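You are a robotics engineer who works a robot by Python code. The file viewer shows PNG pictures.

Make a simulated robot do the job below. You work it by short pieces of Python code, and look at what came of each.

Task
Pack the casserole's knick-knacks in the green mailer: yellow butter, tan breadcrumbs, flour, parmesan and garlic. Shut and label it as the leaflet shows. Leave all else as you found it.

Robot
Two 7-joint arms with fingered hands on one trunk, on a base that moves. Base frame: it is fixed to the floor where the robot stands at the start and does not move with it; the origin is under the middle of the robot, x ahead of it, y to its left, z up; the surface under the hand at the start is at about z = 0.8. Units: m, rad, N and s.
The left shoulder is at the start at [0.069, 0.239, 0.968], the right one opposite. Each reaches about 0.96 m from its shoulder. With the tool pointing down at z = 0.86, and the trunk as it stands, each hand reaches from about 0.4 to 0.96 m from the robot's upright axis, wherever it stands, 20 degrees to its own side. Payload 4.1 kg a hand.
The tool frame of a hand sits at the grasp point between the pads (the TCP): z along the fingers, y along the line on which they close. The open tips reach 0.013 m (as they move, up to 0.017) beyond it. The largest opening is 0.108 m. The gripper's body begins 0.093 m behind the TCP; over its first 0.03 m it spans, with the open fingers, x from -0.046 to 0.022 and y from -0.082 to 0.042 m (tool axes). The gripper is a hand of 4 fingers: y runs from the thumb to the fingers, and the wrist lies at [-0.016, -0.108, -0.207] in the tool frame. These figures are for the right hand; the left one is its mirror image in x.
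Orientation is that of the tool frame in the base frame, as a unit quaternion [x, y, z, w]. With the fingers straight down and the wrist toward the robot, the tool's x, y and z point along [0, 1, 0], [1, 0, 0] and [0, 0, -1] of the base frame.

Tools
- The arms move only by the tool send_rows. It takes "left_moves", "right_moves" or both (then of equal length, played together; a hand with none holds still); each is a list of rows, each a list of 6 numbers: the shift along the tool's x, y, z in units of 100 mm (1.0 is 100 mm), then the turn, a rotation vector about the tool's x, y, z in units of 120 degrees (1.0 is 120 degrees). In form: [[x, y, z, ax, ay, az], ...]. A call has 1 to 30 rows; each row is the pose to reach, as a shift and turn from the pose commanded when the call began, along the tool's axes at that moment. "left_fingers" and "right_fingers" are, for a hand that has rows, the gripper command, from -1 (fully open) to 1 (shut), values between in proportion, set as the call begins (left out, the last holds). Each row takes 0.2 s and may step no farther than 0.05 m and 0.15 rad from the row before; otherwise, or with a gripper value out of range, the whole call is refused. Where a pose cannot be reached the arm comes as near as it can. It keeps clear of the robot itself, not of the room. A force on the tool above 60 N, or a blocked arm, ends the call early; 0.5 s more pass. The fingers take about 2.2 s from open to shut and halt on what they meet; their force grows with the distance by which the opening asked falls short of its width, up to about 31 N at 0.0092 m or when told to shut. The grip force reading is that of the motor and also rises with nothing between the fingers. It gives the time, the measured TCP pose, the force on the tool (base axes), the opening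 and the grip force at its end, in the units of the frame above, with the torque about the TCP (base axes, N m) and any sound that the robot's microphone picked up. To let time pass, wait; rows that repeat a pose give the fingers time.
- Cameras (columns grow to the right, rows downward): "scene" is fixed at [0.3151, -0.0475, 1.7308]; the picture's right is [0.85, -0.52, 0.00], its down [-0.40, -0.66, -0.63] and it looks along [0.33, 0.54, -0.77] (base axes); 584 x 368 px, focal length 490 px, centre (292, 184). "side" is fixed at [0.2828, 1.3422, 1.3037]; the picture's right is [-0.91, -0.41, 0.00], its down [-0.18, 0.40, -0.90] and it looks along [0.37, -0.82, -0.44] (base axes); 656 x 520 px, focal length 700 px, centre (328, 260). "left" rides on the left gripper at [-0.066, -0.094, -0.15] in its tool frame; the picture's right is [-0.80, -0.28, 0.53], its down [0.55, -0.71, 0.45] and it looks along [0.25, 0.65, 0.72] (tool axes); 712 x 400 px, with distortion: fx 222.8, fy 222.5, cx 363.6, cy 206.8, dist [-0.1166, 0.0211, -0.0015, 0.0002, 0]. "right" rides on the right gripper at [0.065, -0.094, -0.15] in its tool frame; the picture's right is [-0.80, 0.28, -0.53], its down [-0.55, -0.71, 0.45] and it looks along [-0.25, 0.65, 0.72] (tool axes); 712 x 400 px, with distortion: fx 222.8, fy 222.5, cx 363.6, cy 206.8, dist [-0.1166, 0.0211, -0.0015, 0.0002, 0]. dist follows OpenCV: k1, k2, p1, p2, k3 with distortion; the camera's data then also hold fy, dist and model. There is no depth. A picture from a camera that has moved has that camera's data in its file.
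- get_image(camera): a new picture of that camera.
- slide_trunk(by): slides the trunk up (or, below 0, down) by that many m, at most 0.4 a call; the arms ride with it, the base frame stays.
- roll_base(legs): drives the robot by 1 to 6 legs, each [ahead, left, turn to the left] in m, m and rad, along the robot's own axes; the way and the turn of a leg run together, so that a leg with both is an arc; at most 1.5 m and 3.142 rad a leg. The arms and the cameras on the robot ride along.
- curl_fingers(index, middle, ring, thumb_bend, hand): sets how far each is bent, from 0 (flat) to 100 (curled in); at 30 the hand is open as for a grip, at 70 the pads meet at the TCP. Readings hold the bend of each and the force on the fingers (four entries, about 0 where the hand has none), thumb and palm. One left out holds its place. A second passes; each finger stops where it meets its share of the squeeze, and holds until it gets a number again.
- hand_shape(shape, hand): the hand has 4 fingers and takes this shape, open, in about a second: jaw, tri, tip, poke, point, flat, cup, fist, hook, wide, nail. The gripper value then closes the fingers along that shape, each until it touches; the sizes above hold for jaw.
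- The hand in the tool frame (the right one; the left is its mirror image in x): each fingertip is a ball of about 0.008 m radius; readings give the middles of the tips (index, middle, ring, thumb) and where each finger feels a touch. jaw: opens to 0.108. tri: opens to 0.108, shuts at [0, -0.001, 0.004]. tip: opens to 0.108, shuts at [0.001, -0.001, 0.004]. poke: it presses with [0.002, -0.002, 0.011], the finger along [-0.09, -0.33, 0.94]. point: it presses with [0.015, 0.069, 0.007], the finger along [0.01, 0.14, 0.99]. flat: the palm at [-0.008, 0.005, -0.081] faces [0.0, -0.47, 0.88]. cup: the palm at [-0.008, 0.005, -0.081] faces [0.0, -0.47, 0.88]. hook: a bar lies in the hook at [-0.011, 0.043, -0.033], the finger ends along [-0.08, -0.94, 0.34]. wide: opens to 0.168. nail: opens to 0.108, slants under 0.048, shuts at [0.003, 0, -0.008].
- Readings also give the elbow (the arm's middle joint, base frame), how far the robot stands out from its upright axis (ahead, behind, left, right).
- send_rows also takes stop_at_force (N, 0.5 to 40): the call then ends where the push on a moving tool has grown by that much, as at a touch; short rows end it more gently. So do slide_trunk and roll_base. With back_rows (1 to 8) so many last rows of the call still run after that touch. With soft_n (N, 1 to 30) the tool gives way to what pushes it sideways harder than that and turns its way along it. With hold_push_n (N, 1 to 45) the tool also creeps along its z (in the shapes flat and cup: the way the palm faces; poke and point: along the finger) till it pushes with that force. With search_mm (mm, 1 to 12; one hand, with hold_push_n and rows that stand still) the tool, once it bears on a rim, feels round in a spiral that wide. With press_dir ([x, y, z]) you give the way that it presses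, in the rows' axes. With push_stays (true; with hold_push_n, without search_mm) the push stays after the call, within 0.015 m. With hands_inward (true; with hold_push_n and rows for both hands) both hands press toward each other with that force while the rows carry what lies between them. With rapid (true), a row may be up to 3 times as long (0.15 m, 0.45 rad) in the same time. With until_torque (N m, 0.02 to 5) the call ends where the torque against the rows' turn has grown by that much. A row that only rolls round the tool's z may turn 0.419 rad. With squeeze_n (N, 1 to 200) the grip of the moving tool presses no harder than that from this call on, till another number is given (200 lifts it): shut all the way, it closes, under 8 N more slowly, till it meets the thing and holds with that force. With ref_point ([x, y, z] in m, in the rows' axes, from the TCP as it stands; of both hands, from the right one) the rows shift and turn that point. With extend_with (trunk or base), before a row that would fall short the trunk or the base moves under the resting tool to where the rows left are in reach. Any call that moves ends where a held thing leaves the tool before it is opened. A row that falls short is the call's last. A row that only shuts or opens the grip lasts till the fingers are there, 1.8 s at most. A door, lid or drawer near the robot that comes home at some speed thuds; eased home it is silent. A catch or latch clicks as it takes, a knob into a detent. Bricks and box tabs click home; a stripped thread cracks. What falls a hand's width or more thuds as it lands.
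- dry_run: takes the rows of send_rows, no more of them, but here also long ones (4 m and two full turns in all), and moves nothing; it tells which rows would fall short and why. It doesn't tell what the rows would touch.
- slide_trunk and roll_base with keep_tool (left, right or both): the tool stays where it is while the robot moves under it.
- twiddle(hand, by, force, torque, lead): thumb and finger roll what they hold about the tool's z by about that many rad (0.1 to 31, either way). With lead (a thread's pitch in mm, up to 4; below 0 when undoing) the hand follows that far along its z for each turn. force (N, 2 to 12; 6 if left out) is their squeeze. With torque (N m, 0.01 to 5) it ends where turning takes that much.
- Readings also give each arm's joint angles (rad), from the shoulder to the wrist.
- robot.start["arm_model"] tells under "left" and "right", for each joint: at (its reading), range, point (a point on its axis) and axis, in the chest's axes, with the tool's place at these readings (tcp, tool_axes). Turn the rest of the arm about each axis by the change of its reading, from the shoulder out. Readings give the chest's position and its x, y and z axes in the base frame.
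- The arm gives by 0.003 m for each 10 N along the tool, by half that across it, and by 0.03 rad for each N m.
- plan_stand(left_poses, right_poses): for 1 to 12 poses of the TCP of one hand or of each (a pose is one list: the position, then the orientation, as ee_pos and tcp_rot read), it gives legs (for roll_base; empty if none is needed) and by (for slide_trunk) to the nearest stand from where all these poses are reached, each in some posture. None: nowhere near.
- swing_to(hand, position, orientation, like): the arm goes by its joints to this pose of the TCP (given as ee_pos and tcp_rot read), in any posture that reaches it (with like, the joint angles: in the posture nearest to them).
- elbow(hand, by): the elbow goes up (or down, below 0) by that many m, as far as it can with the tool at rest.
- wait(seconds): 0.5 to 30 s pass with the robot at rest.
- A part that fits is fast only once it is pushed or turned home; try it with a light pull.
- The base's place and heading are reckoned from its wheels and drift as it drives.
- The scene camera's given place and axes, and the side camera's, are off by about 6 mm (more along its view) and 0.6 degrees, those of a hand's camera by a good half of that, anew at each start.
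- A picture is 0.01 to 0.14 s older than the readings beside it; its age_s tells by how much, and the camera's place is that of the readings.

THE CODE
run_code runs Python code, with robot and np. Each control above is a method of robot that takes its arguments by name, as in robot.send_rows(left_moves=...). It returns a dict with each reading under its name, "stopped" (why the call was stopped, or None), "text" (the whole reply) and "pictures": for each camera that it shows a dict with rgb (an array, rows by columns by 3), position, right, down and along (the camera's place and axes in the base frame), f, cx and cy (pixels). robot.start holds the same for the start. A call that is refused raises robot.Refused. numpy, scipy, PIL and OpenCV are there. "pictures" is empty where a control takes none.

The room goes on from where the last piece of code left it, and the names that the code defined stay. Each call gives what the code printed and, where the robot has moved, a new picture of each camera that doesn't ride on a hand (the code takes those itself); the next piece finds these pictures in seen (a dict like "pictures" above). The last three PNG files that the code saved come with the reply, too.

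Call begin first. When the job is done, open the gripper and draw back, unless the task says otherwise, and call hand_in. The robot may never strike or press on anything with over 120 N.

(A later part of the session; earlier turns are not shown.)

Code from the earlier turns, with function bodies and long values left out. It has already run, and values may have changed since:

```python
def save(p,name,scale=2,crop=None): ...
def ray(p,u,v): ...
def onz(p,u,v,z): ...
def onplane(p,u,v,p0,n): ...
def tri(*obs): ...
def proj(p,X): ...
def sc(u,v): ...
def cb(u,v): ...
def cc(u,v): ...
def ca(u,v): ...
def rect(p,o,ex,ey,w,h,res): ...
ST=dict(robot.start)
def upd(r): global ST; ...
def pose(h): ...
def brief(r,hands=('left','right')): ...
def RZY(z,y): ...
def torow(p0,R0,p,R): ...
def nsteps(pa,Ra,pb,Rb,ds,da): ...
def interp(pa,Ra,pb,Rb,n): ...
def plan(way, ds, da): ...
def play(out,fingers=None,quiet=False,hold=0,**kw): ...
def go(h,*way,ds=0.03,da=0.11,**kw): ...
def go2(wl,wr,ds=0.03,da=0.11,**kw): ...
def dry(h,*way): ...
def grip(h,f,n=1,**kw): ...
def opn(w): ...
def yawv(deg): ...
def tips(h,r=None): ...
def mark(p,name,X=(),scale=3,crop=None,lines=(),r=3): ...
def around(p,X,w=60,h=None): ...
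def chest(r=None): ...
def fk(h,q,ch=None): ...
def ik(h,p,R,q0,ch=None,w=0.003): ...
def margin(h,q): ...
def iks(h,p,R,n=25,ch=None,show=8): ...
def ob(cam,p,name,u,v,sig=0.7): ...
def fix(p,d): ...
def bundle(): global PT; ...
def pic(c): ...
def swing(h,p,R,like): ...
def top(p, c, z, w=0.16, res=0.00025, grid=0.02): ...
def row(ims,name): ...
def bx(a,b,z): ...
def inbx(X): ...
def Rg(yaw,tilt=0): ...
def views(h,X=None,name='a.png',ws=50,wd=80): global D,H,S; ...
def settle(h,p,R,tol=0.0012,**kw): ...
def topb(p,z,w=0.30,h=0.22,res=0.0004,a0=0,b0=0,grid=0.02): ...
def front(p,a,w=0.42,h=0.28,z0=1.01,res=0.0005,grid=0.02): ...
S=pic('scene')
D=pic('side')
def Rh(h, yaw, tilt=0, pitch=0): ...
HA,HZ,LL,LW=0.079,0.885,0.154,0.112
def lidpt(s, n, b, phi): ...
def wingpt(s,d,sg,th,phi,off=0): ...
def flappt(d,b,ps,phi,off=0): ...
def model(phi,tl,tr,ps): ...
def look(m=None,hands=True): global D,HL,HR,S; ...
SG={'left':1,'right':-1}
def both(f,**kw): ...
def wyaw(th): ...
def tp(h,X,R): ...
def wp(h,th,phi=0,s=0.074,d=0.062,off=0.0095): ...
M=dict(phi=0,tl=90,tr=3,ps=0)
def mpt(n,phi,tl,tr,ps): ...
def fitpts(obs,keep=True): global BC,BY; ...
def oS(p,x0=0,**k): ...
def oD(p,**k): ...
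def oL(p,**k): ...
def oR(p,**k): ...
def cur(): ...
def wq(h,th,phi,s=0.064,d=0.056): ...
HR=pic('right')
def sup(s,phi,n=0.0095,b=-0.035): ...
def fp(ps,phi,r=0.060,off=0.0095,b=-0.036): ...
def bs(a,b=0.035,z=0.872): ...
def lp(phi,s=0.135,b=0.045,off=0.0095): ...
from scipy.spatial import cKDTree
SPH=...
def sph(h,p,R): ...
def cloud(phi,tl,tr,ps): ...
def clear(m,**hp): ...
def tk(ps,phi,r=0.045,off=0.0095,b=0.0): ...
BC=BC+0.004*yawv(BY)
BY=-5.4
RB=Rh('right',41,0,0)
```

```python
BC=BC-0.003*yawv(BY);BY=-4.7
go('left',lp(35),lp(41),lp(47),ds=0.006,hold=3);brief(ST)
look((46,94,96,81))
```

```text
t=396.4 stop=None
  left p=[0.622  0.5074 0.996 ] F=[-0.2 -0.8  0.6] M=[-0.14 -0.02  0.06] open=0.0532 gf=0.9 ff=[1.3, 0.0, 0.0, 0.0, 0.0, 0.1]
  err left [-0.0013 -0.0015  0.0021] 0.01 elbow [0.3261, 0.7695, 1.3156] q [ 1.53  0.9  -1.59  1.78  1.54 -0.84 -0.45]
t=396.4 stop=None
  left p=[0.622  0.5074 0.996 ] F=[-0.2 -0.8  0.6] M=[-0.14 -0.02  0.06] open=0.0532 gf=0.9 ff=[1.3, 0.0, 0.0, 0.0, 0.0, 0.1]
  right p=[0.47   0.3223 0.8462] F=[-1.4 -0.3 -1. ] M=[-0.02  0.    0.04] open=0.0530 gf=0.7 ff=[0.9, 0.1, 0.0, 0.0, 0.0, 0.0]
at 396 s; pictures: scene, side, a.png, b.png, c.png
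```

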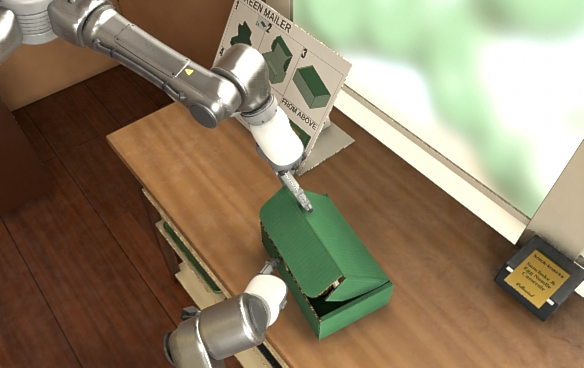

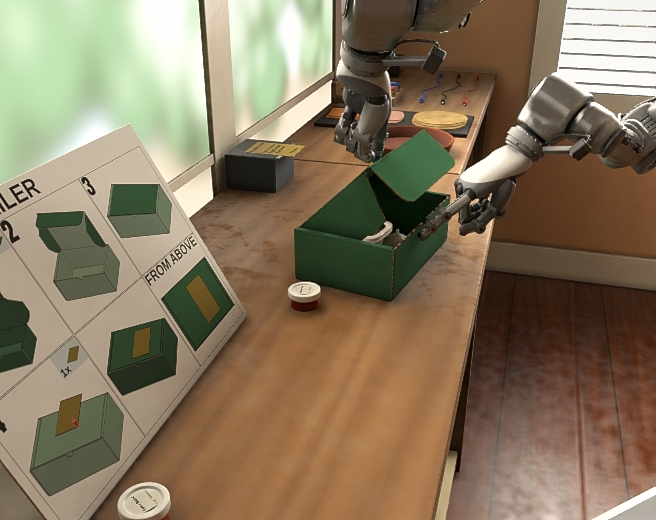

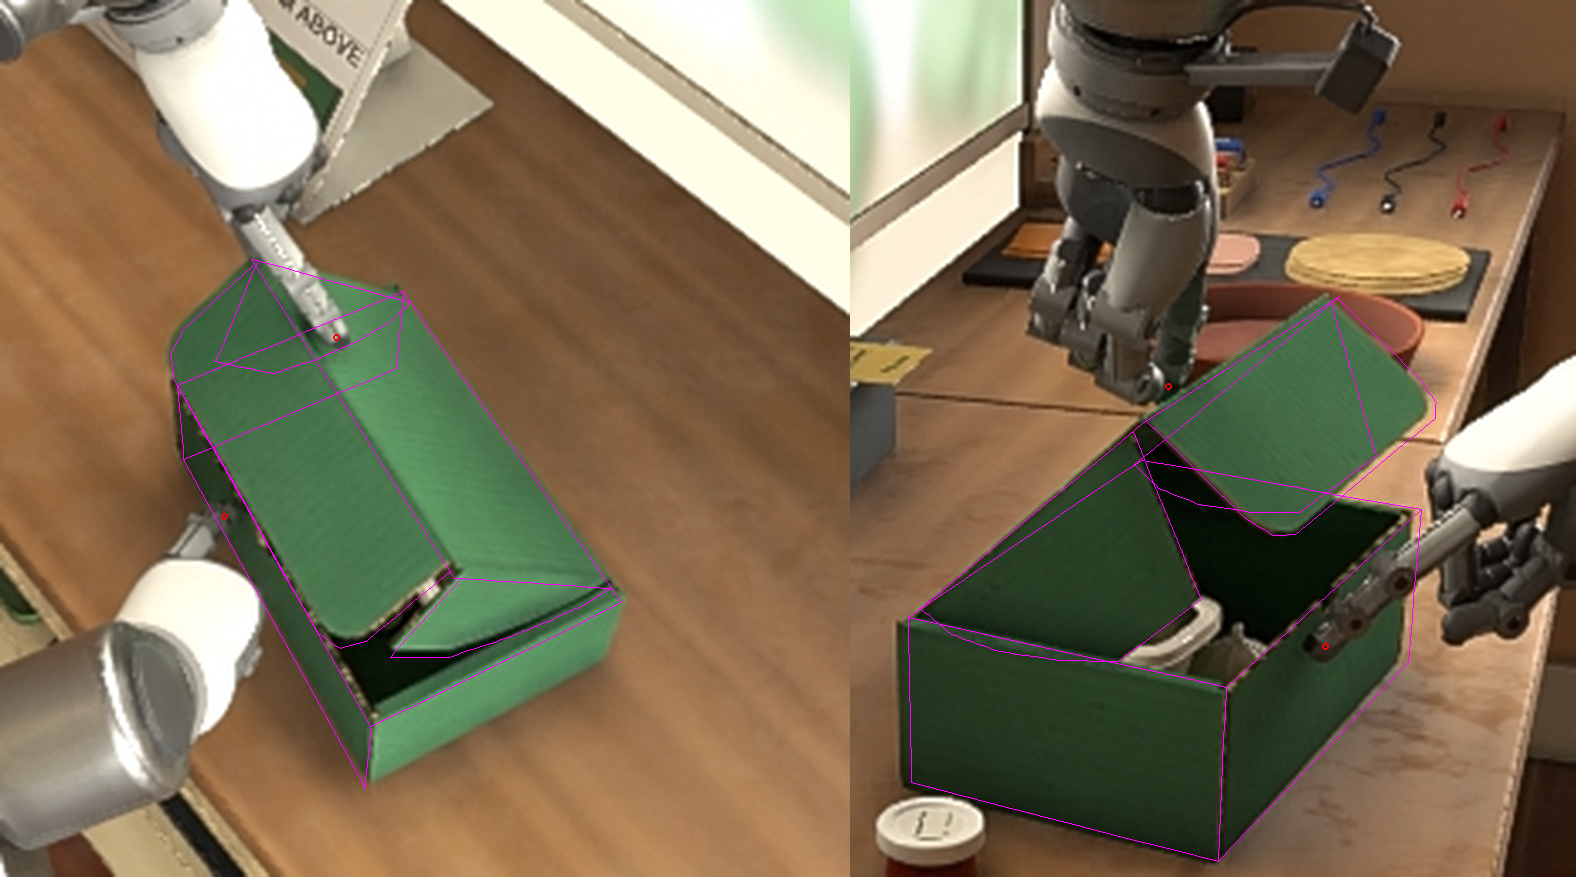

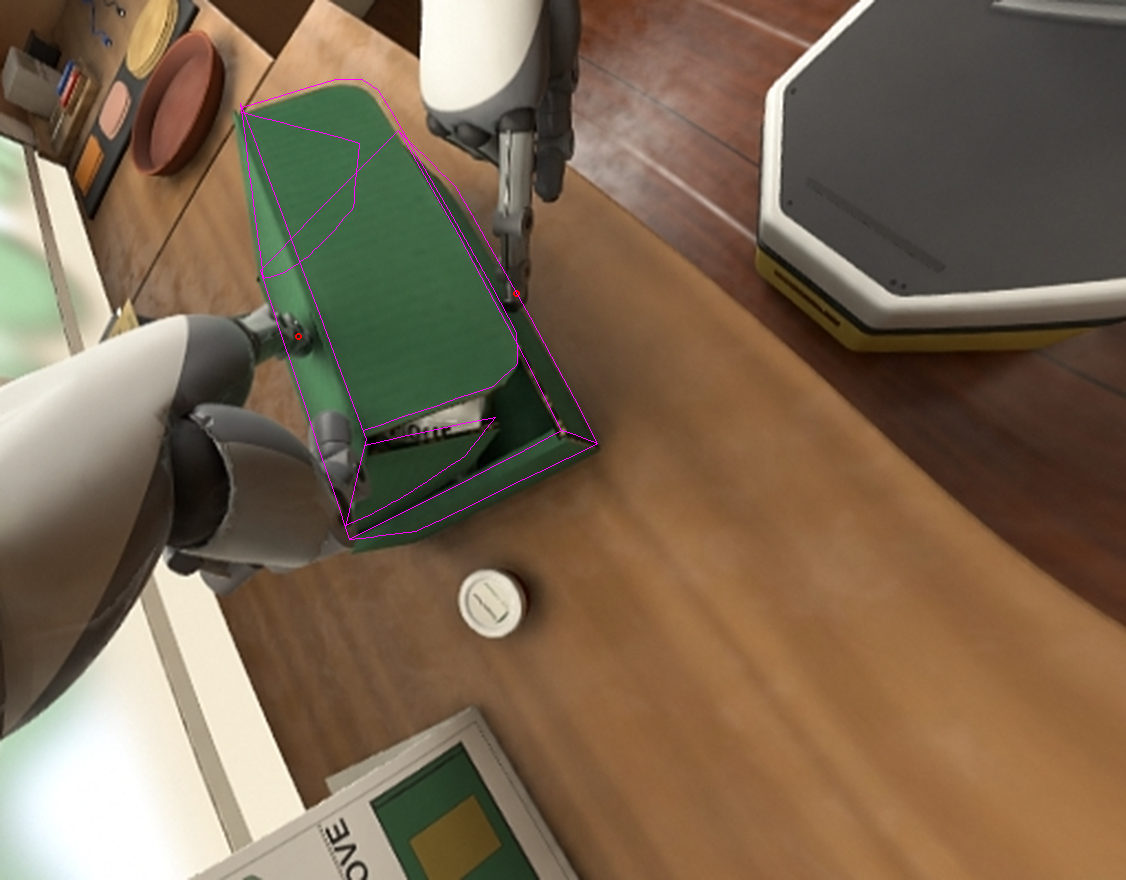

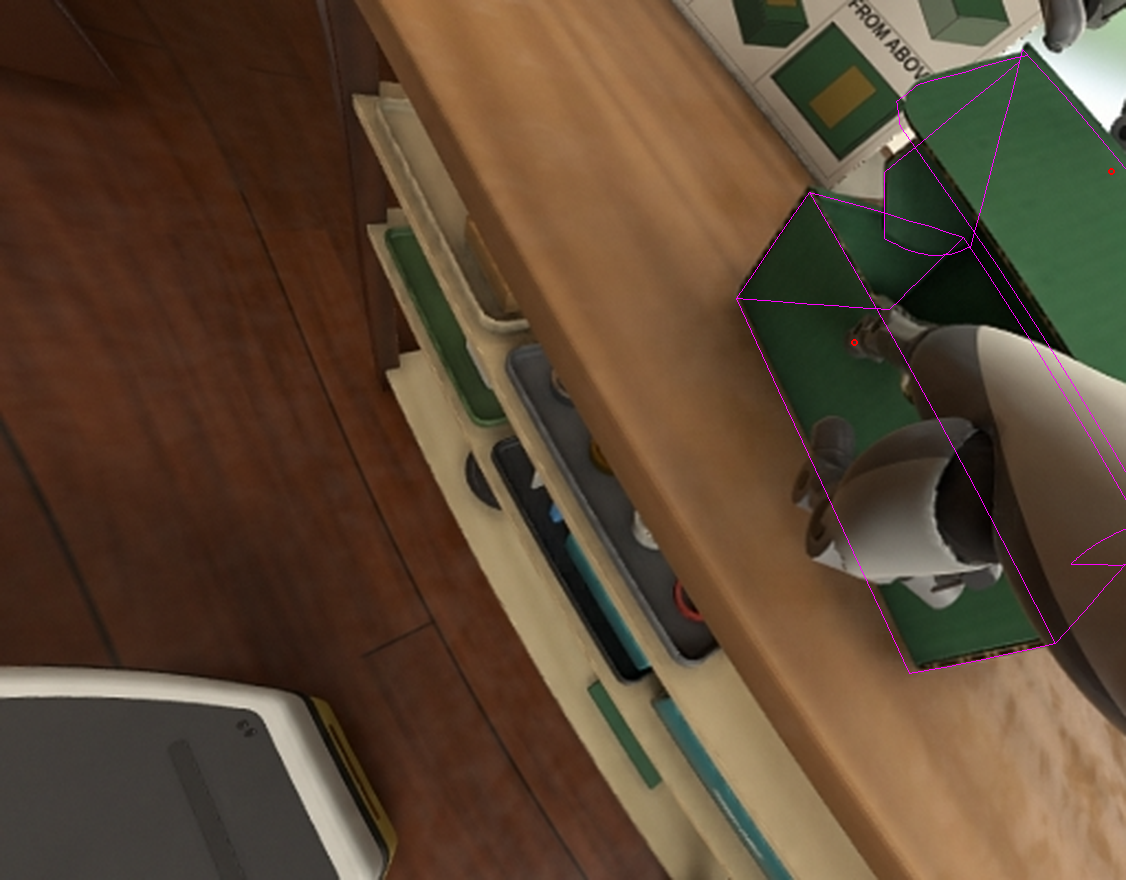

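```python
M.update(phi=45,ps=82)
fitpts(oS(S,FRt=(372,721),FRb=(371,781),BRb=(601,662),FLt=(173,383),cL=(253,259),cR=(452,570),wR=(392,649))+oD(D,BLb=(905,783),FLb=(1218,860),FLt=(1224,691),BLt=(900,621),wL=(1198,602),cL=(1142,418),cR=(1329,295),FRt=(1413,513),fL=(1272,528),fR=(1425,398))+oR(HR,FLb=(740,294),FLt=(812,189),cL=(1025,45),FRb=(919,668)))
RB=Rh('right',40,0,0)
def tk(ps,phi,r=0.058,off=0.0095,b=0.0): return tp('right',flappt(r,b,ps,phi,off),RB)
clear((45,94,96,82),right=tk(82,45,off=0.025));clear((65,94,96,108),right=tk(108,65))
go('right',bs(-0.125,0.01,0.875),bs(-0.135,0.0,0.93),tk(82,45,off=0.028),ds=0.012)
look(cur(),False)
```

```text
BC [0.6321 0.3583 0.    ] BY -3.9 {'phi': 45.4, 'tl': 92.1, 'tr': 96.9, 'ps': 80.0} res [1.1 0.8 0.3 1.  1.4 2.5 0.6 0.8 1.1 0.7 0.6 0.8 1.9 0.4 1.  0.8 1.3 2.3 1.6 1.  2.9]
right [('rPIP', 27), ('iDIP', 28), ('mPIP', 35), ('iPIP', 49)] table 164
right [('iDIP', 9), ('rPIP', 11), ('mPIP', 24), ('iPIP', 29)] table 79
t=400.0 stop=None
  right p=[0.4613 0.2949 0.9532] F=[-5.1  0.2 -2.4] M=[-0.21  0.11  0.4 ] open=0.0479 gf=3.3 ff=[5.7, 0.0, 0.0, 0.0, 0.0, 0.1]
  err right [-0.002   0.0018 -0.0017] 0.013 elbow [0.2906, -0.0493, 0.9688] q [ 0.52  0.51 -0.78  2.39  0.42 -1.71  0.72]
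at 400 s; pictures: scene, side, a.png
```

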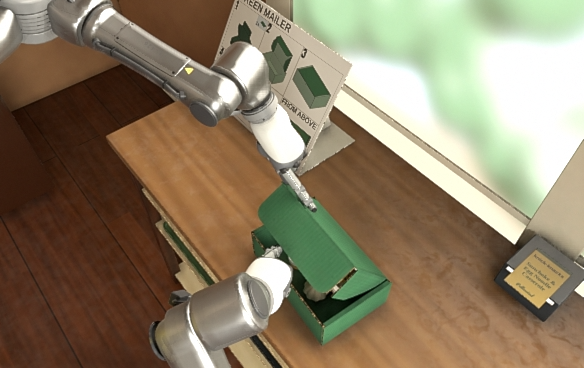

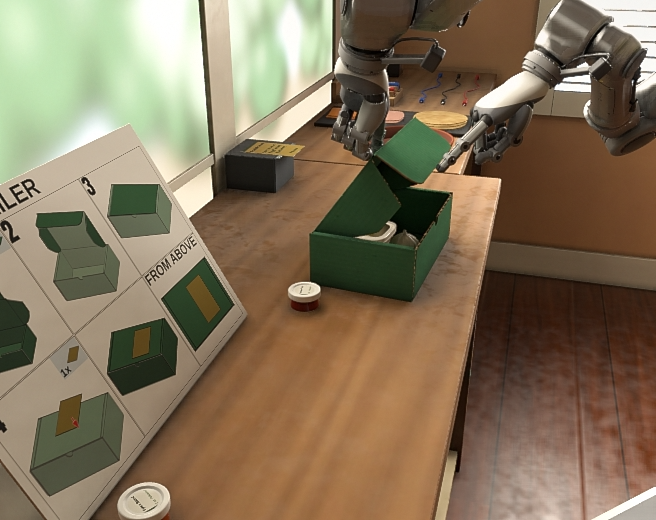

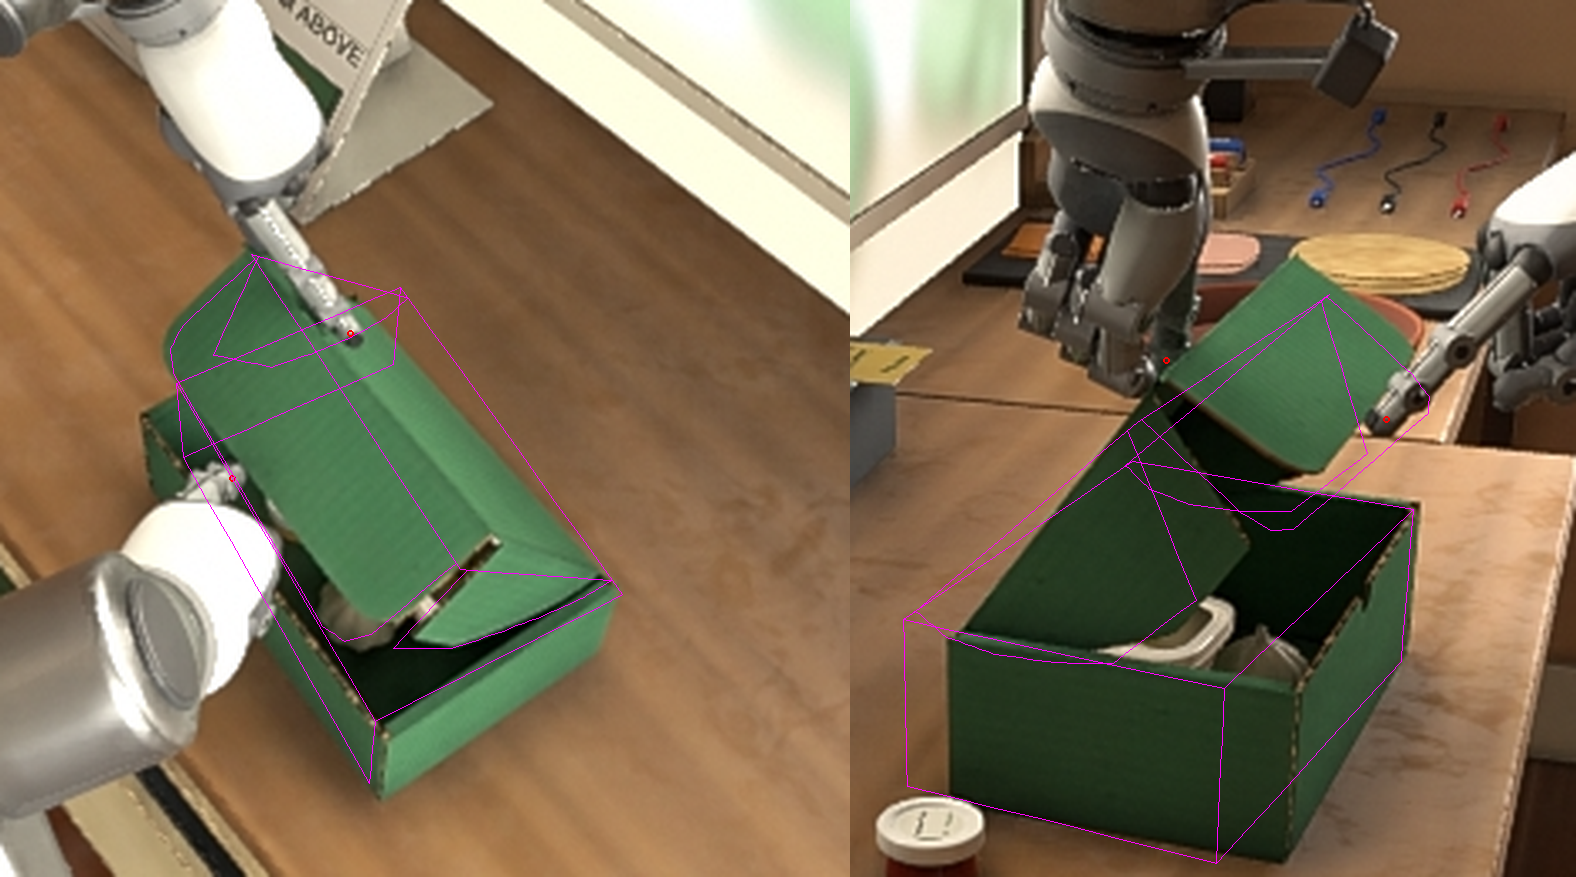

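```python
brief(ST)
M.update(phi=35)
fitpts(oS(S,FRt=(385,738),FRb=(381,799),BRb=(600,650),FLt=(141,416),cL=(246,247),cR=(498,538),wR=(414,636))+oD(D,BLb=(950,793),FLb=(1288,862),FLt=(1298,688),BLt=(947,636),wL=(1248,541),cL=(1158,380),cR=(1295,257),FRt=(1418,503),fL=(1305,470)))
print(inbx(tips('left')[0]),inbx(tips('right')[0]),inbx(flappt(0.077,0,M['ps'],M['phi'])))
look(cur())
```

```text
t=400.0 stop=None
  left p=[0.6244 0.5094 0.9992] F=[5.5 0.5 4.9] M=[-0.56  0.01  0.52] open=0.0599 gf=3.9 ff=[6.1, 0.0, 0.1, 0.0, 1.1, 0.0]
  right p=[0.4613 0.2949 0.9532] F=[-5.1  0.2 -2.4] M=[-0.21  0.11  0.4 ] open=0.0479 gf=3.3 ff=[5.7, 0.0, 0.0, 0.0, 0.0, 0.1]
BC [0.6185 0.3566 0.    ] BY 2.8 {'phi': 35.6, 'tl': 98.6, 'tr': 96.8, 'ps': 83.0} res [0.9 0.  1.5 1.1 0.8 1.3 0.4 3.3 1.3 1.1 0.8 0.9 0.6 1.1 0.2 0. ]
[0.0085 0.0378 0.9961] [-0.0864  0.0106  0.9715] [-0.0782 -0.      0.9734]
at 400 s; pictures: a.png, b.png, c.png
```

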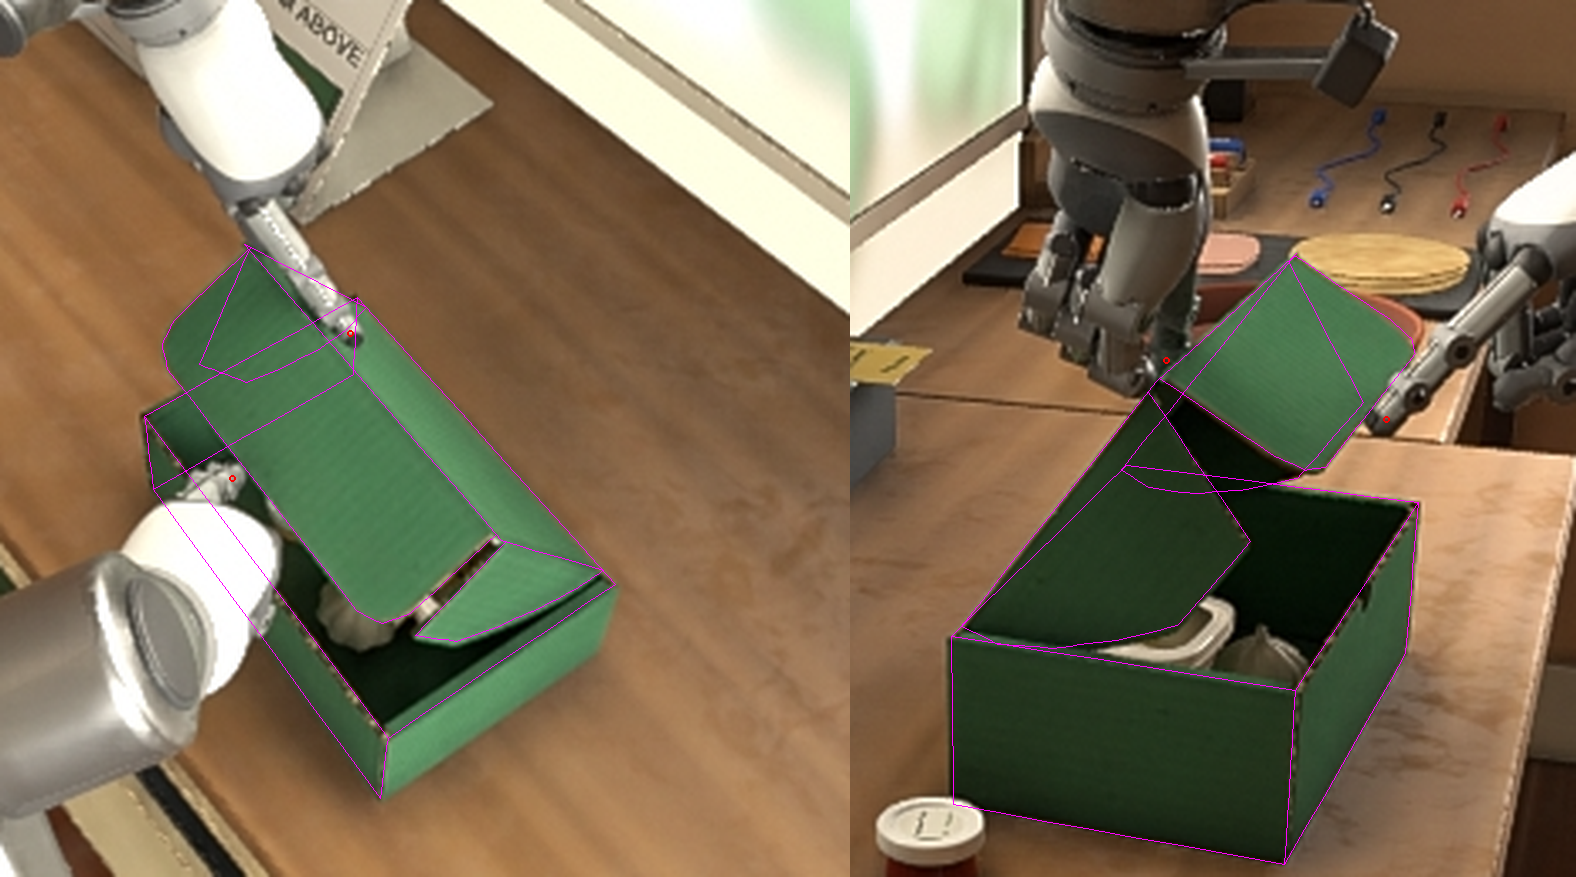

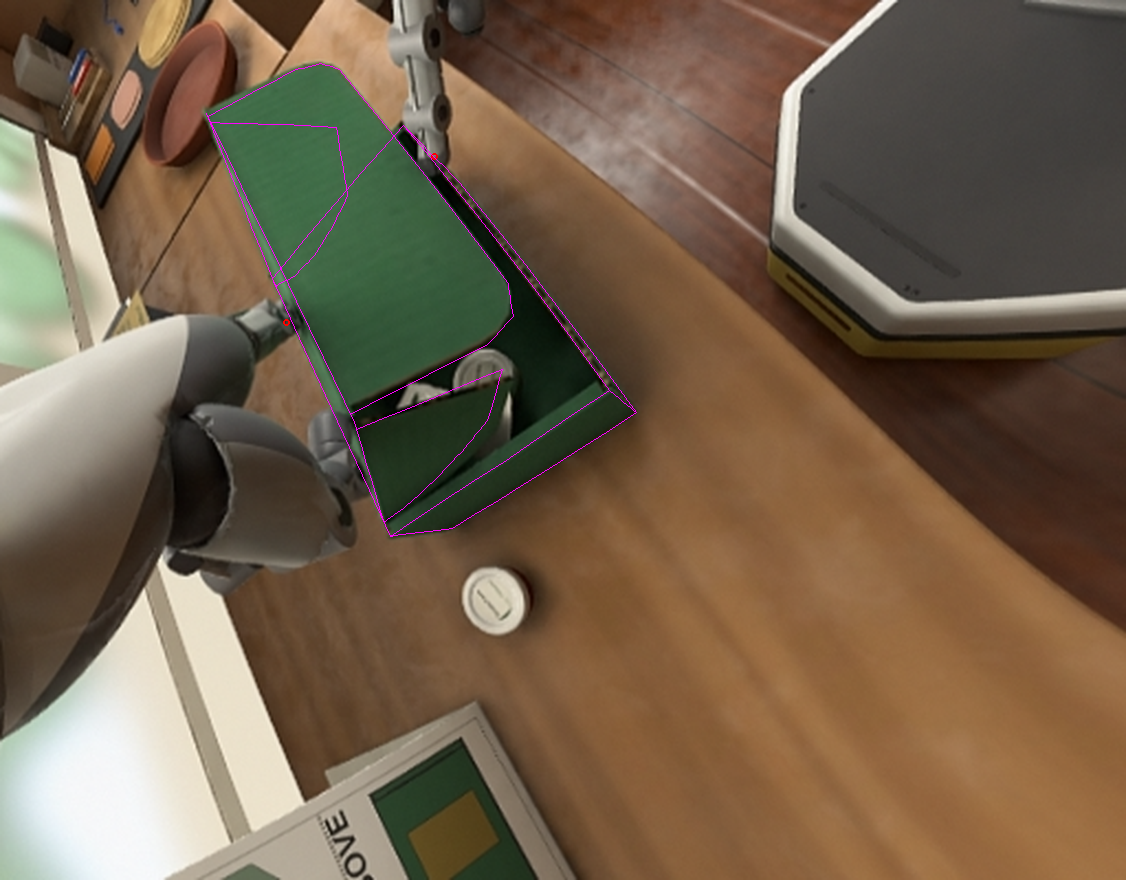

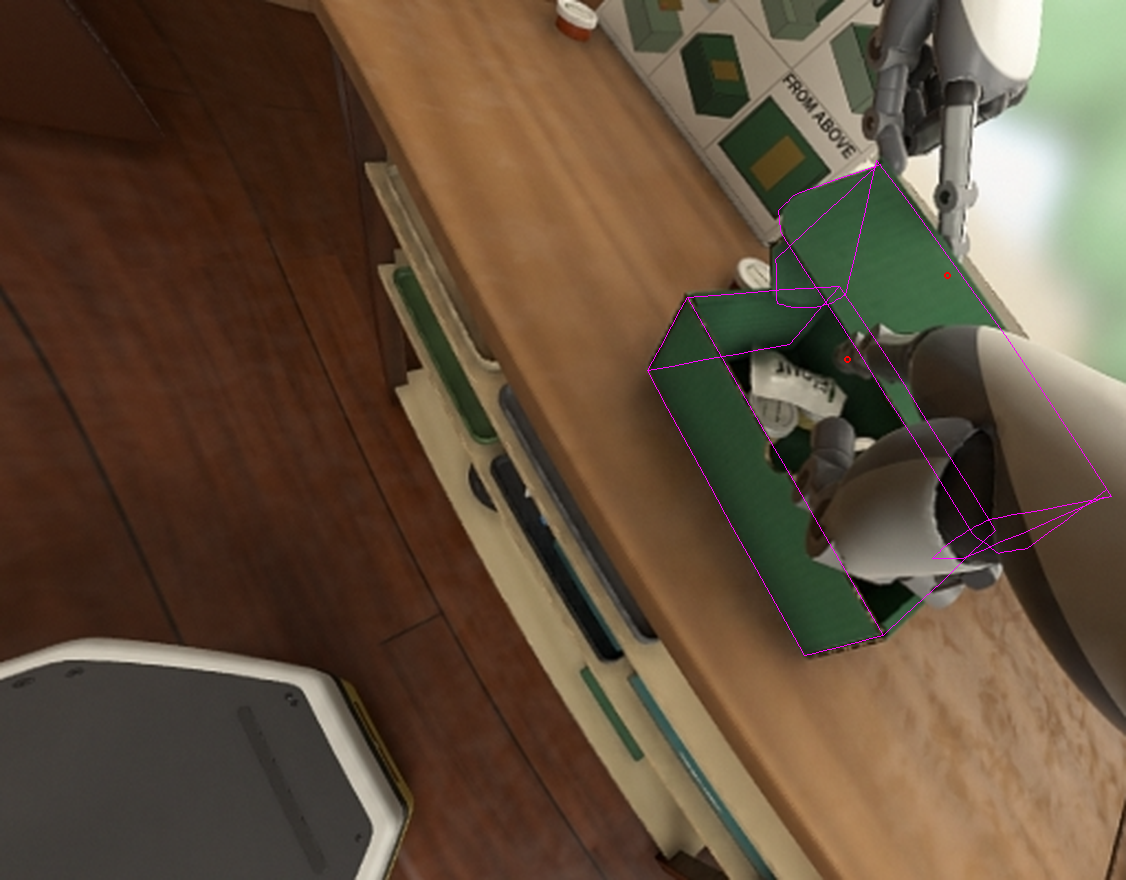

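```python
p,R=pose('right')
go('right',(p-0.035*yawv(BY)+[0,0,-0.004],R),ds=0.005,hold=3);brief(ST)
look(cur(),False)
```

```text
t=400.7 stop=stopped in row 2 (left hand): the held thing left the tool; the commanded pose is now the measured one
  right p=[0.46   0.2952 0.9528] F=[-3.6 -2.  -1.3] M=[-0.06  0.05  0.09] open=0.0484 gf=1.6 ff=[4.5, 0.1, 0.1, 0.0, 0.0, 0.1]
  err right [0.0337 0.002  0.0036] 0.011 elbow [0.2966, -0.049, 0.9723] q [ 0.52  0.51 -0.78  2.39  0.43 -1.71  0.72]
t=400.7 stop=stopped in row 2 (left hand): the held thing left the tool; the commanded pose is now the measured one
  left p=[0.6245 0.5078 1.0009] F=[4.8 0.8 3.1] M=[-0.28 -0.05  0.47] open=0.0575 gf=2.4 ff=[5.1, 0.1, 0.0, 0.1, 0.0, 0.0]
  right p=[0.46   0.2952 0.9528] F=[-3.6 -2.  -1.3] M=[-0.06  0.05  0.09] open=0.0484 gf=1.6 ff=[4.5, 0.1, 0.1, 0.0, 0.0, 0.1]
at 401 s; pictures: scene, side, a.png
```

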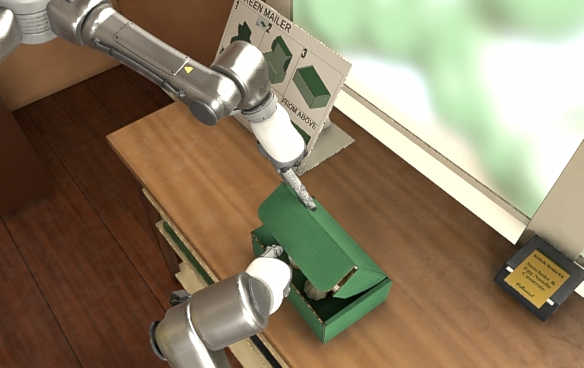

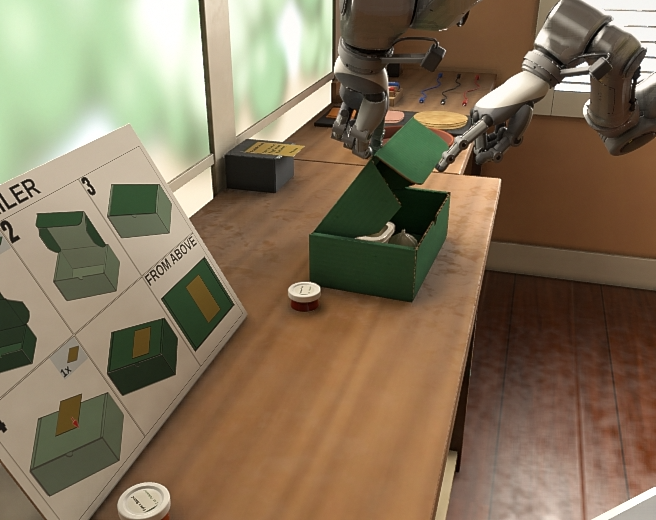

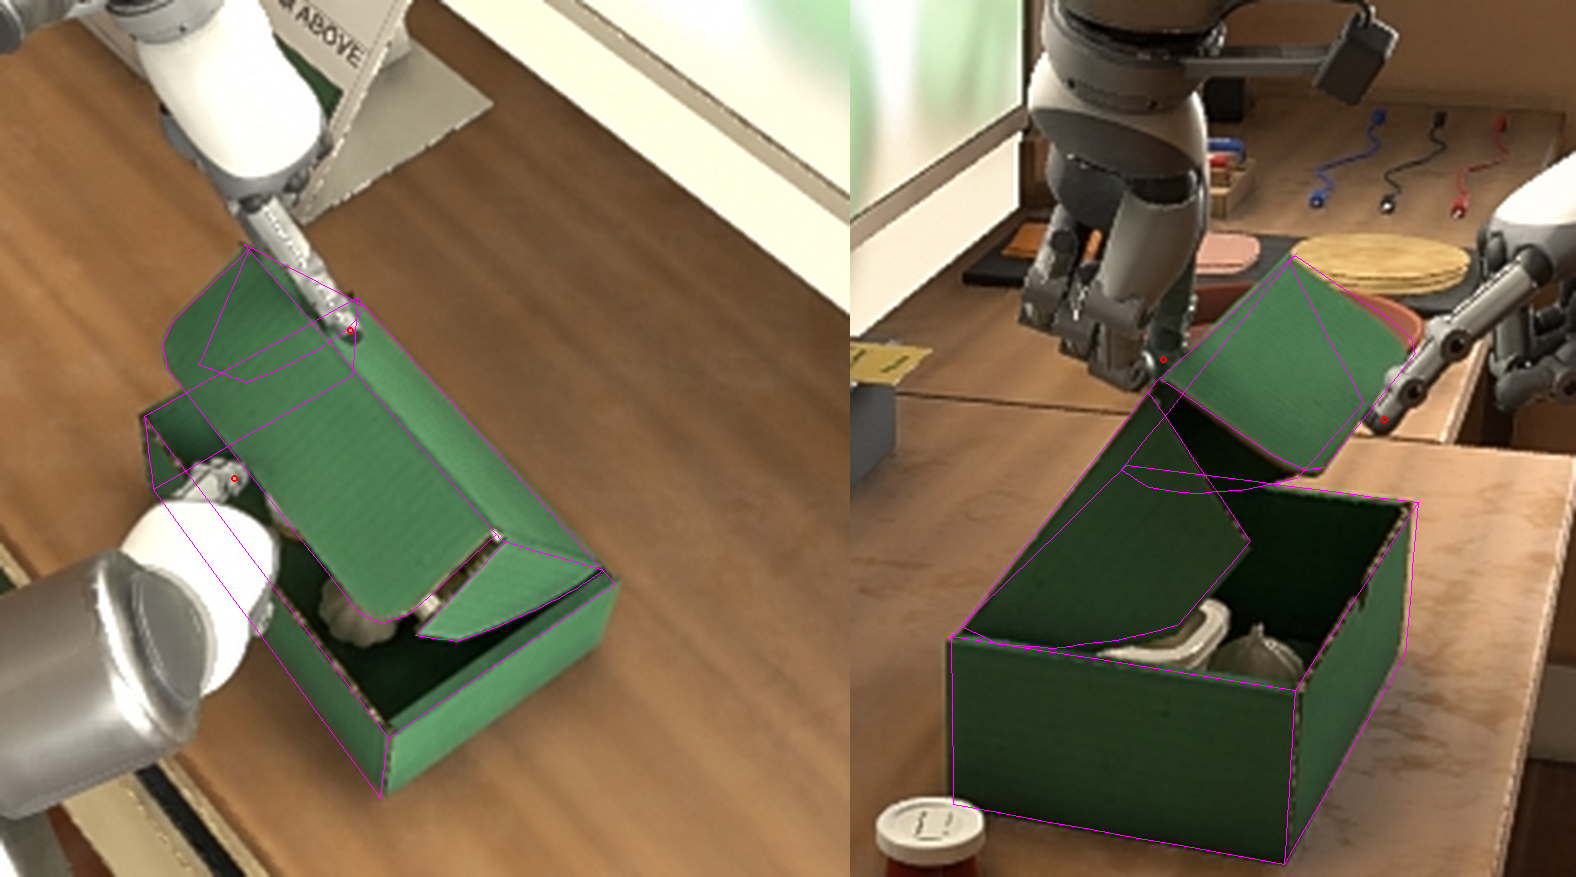

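```python
def again(f):
    for i in range(4):
        r=f()
        if not (r['stopped'] and 'held thing' in r['stopped']): break
    return r
again(lambda:go('right',(p-0.035*yawv(BY)+[0,0,-0.004],R),ds=0.005,hold=3));brief(ST)
look(cur())
```

```text
t=403.2 stop=None
  right p=[0.4281 0.2946 0.9495] F=[ 0.  -0.3 -1. ] M=[ 0.   -0.01  0.02] open=0.0552 gf=0.0 ff=[0.1, 0.1, 0.0, 0.0, 0.0, 0.0]
  err right [0.0018 0.0014 0.0003] 0.008 elbow [0.2765, -0.0488, 0.9592] q [ 0.47  0.5  -0.83  2.47  0.35 -1.75  0.76]
t=403.2 stop=None
  left p=[0.6227 0.5082 0.9982] F=[ 0.5 -0.9  0.2] M=[-0.05  0.01  0.05] open=0.0564 gf=0.3 ff=[0.6, 0.0, 0.1, 0.0, 0.1, 0.0]
  right p=[0.4281 0.2946 0.9495] F=[ 0.  -0.3 -1. ] M=[ 0.   -0.01  0.02] open=0.0552 gf=0.0 ff=[0.1, 0.1, 0.0, 0.0, 0.0, 0.0]
at 403 s; pictures: scene, side, a.png, b.png, c.png
```

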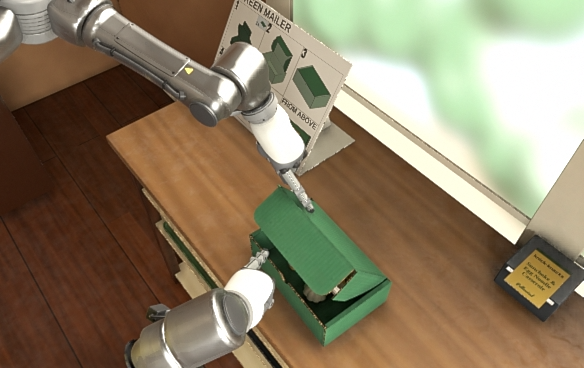

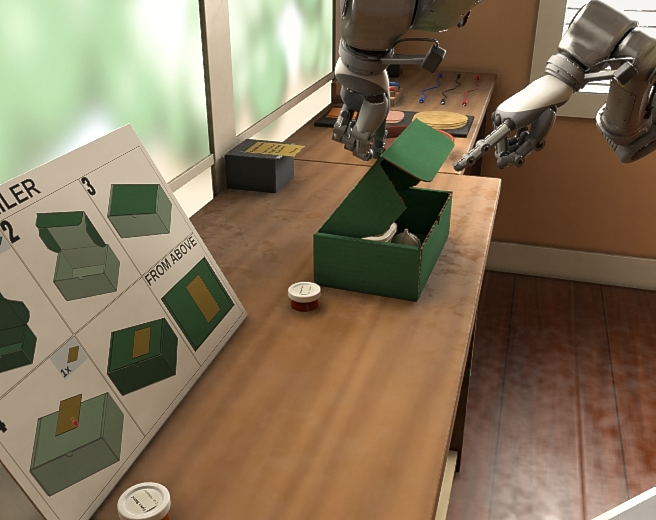

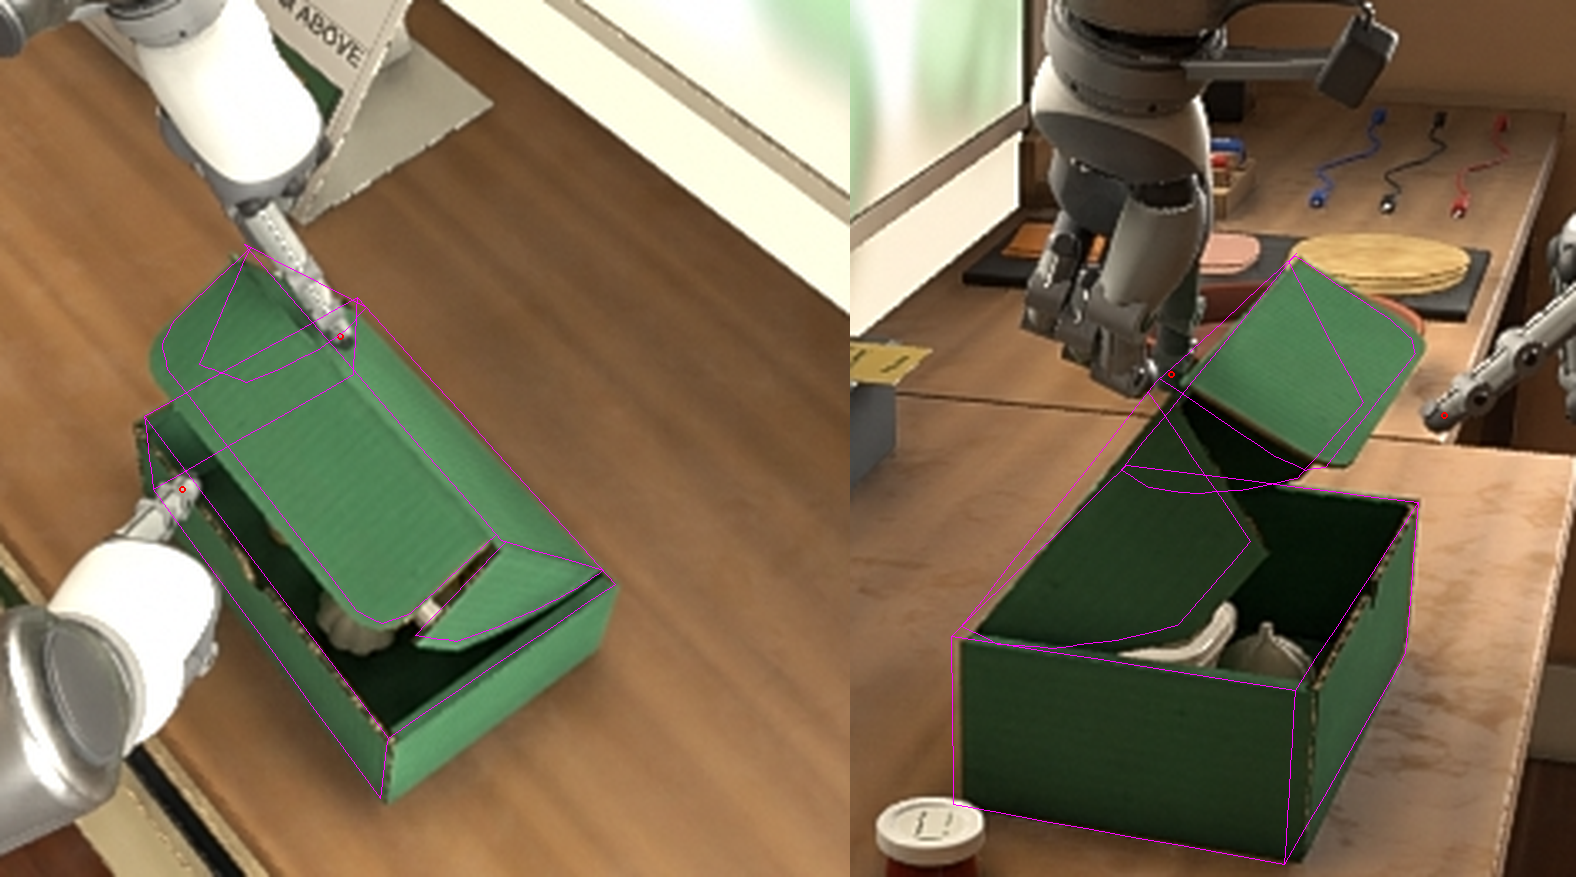

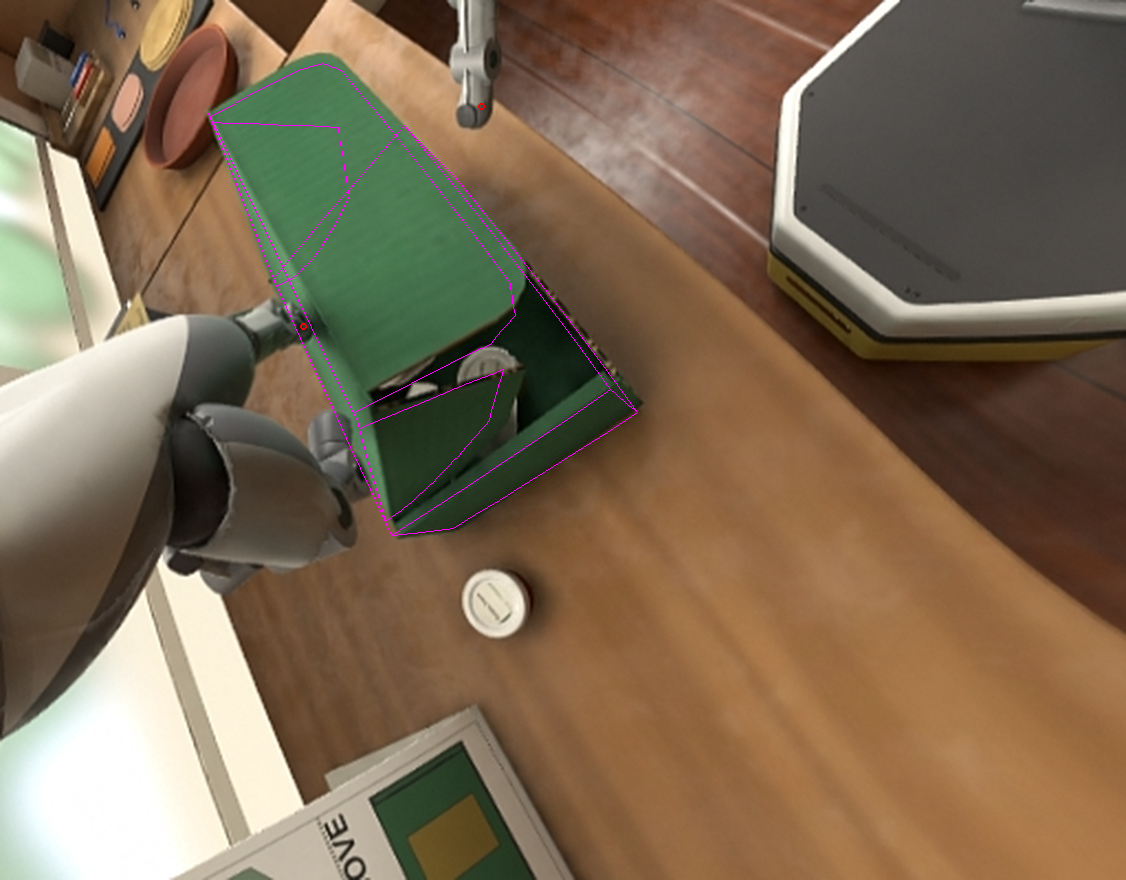

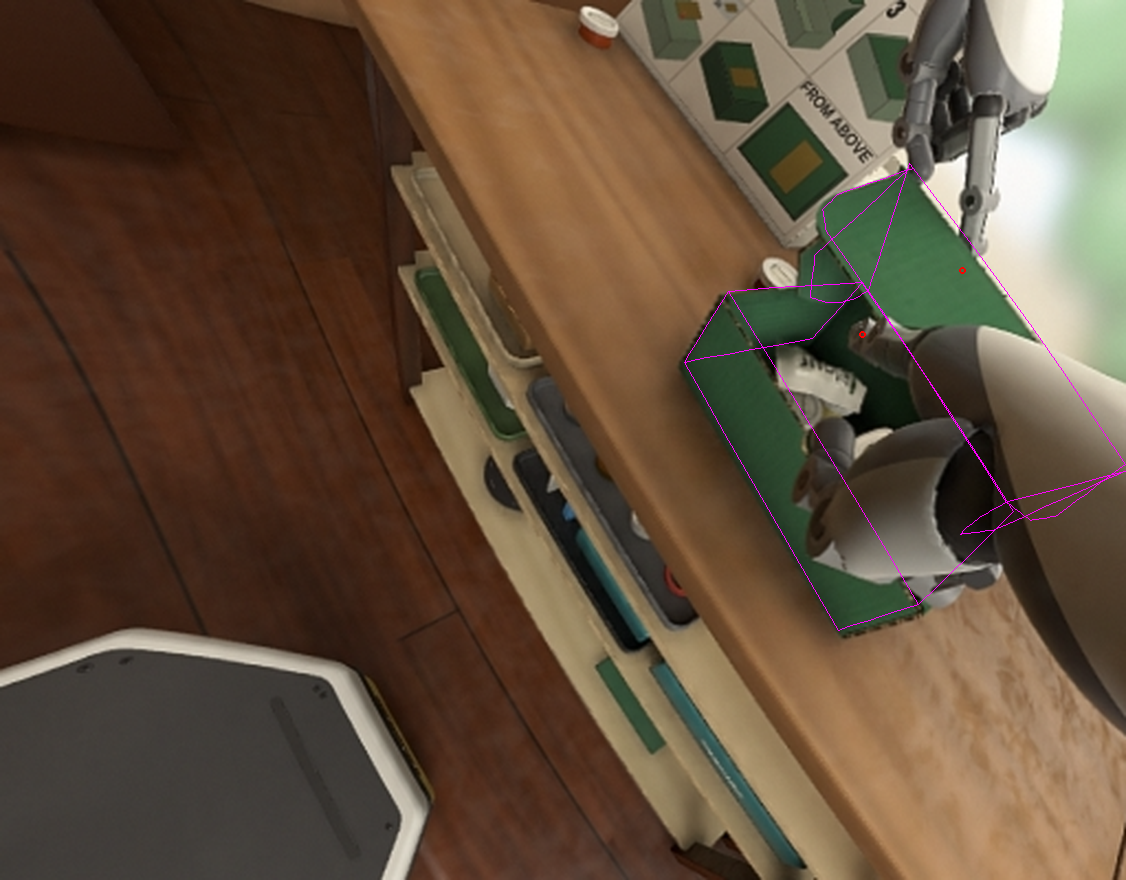

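```python
for bend in (None,8,15):
    if bend is not None: upd(robot.curl_fingers(index=bend,hand='right'))
    for i in range(5):
        r=upd(robot.wait(seconds=0.53));print(bend,r['right_fingertips'][0],r['right_bend'][0],'| left',r['left_fingertips'][0],r['left_finger forces'][0])
```

```text
None [0.0132, 0.1046, -0.0287] 0.0 | left [-0.0109, 0.1019, -0.0236] 1.0
None [0.0132, 0.1046, -0.0287] 0.0 | left [-0.0158, 0.1056, -0.0293] 0.6
None [0.0132, 0.1046, -0.0287] 0.0 | left [-0.0067, 0.102, -0.0251] 0.6
None [0.0132, 0.1046, -0.0287] 0.0 | left [-0.0156, 0.103, -0.0257] 1.1
None [0.0132, 0.1046, -0.0287] 0.0 | left [-0.0079, 0.1046, -0.0282] 0.4
8 [0.011, 0.0937, -0.0161] 9.0 | left [-0.0143, 0.1036, -0.0258] 0.9
8 [0.011, 0.0937, -0.0161] 9.0 | left [-0.0081, 0.1054, -0.0297] 0.3
8 [0.011, 0.0937, -0.0161] 9.0 | left [-0.0158, 0.1024, -0.0245] 0.9
8 [0.011, 0.0937, -0.0161] 9.0 | left [-0.0088, 0.1054, -0.0287] 0.3
8 [0.011, 0.0937, -0.0161] 9.0 | left [-0.017, 0.1008, -0.0242] 1.0
15 [0.0115, 0.08, -0.0059] 20.0 | left [-0.0131, 0.107, -0.0306] 0.8
15 [0.0115, 0.08, -0.0059] 20.0 | left [-0.0088, 0.0999, -0.0219] 0.2
15 [0.0115, 0.08, -0.0059] 20.0 | left [-0.0169, 0.1032, -0.027] 1.0
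15 [0.0115, 0.08, -0.0059] 20.0 | left [-0.0063, 0.1017, -0.0239] 0.2
15 [0.0115, 0.08, -0.0059] 20.0 | left [-0.015, 0.1006, -0.0221] 0.9
at 416 s; pictures: scene, side
```

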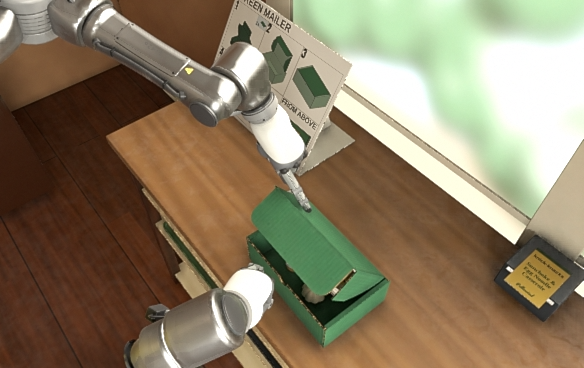

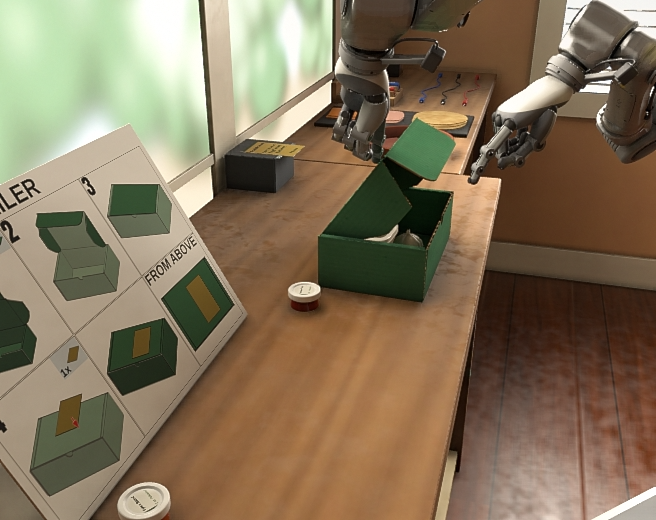

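```python
upd(robot.curl_fingers(index=4,hand='right'));print(ST['right_fingertips'][0],ST['right_bend'])
look(cur())
```

```text
[0.0123, 0.0983, -0.0201] [4.0, 99.0, 100.0, 100.0]
at 418 s; pictures: scene, side, a.png, b.png, c.png
```

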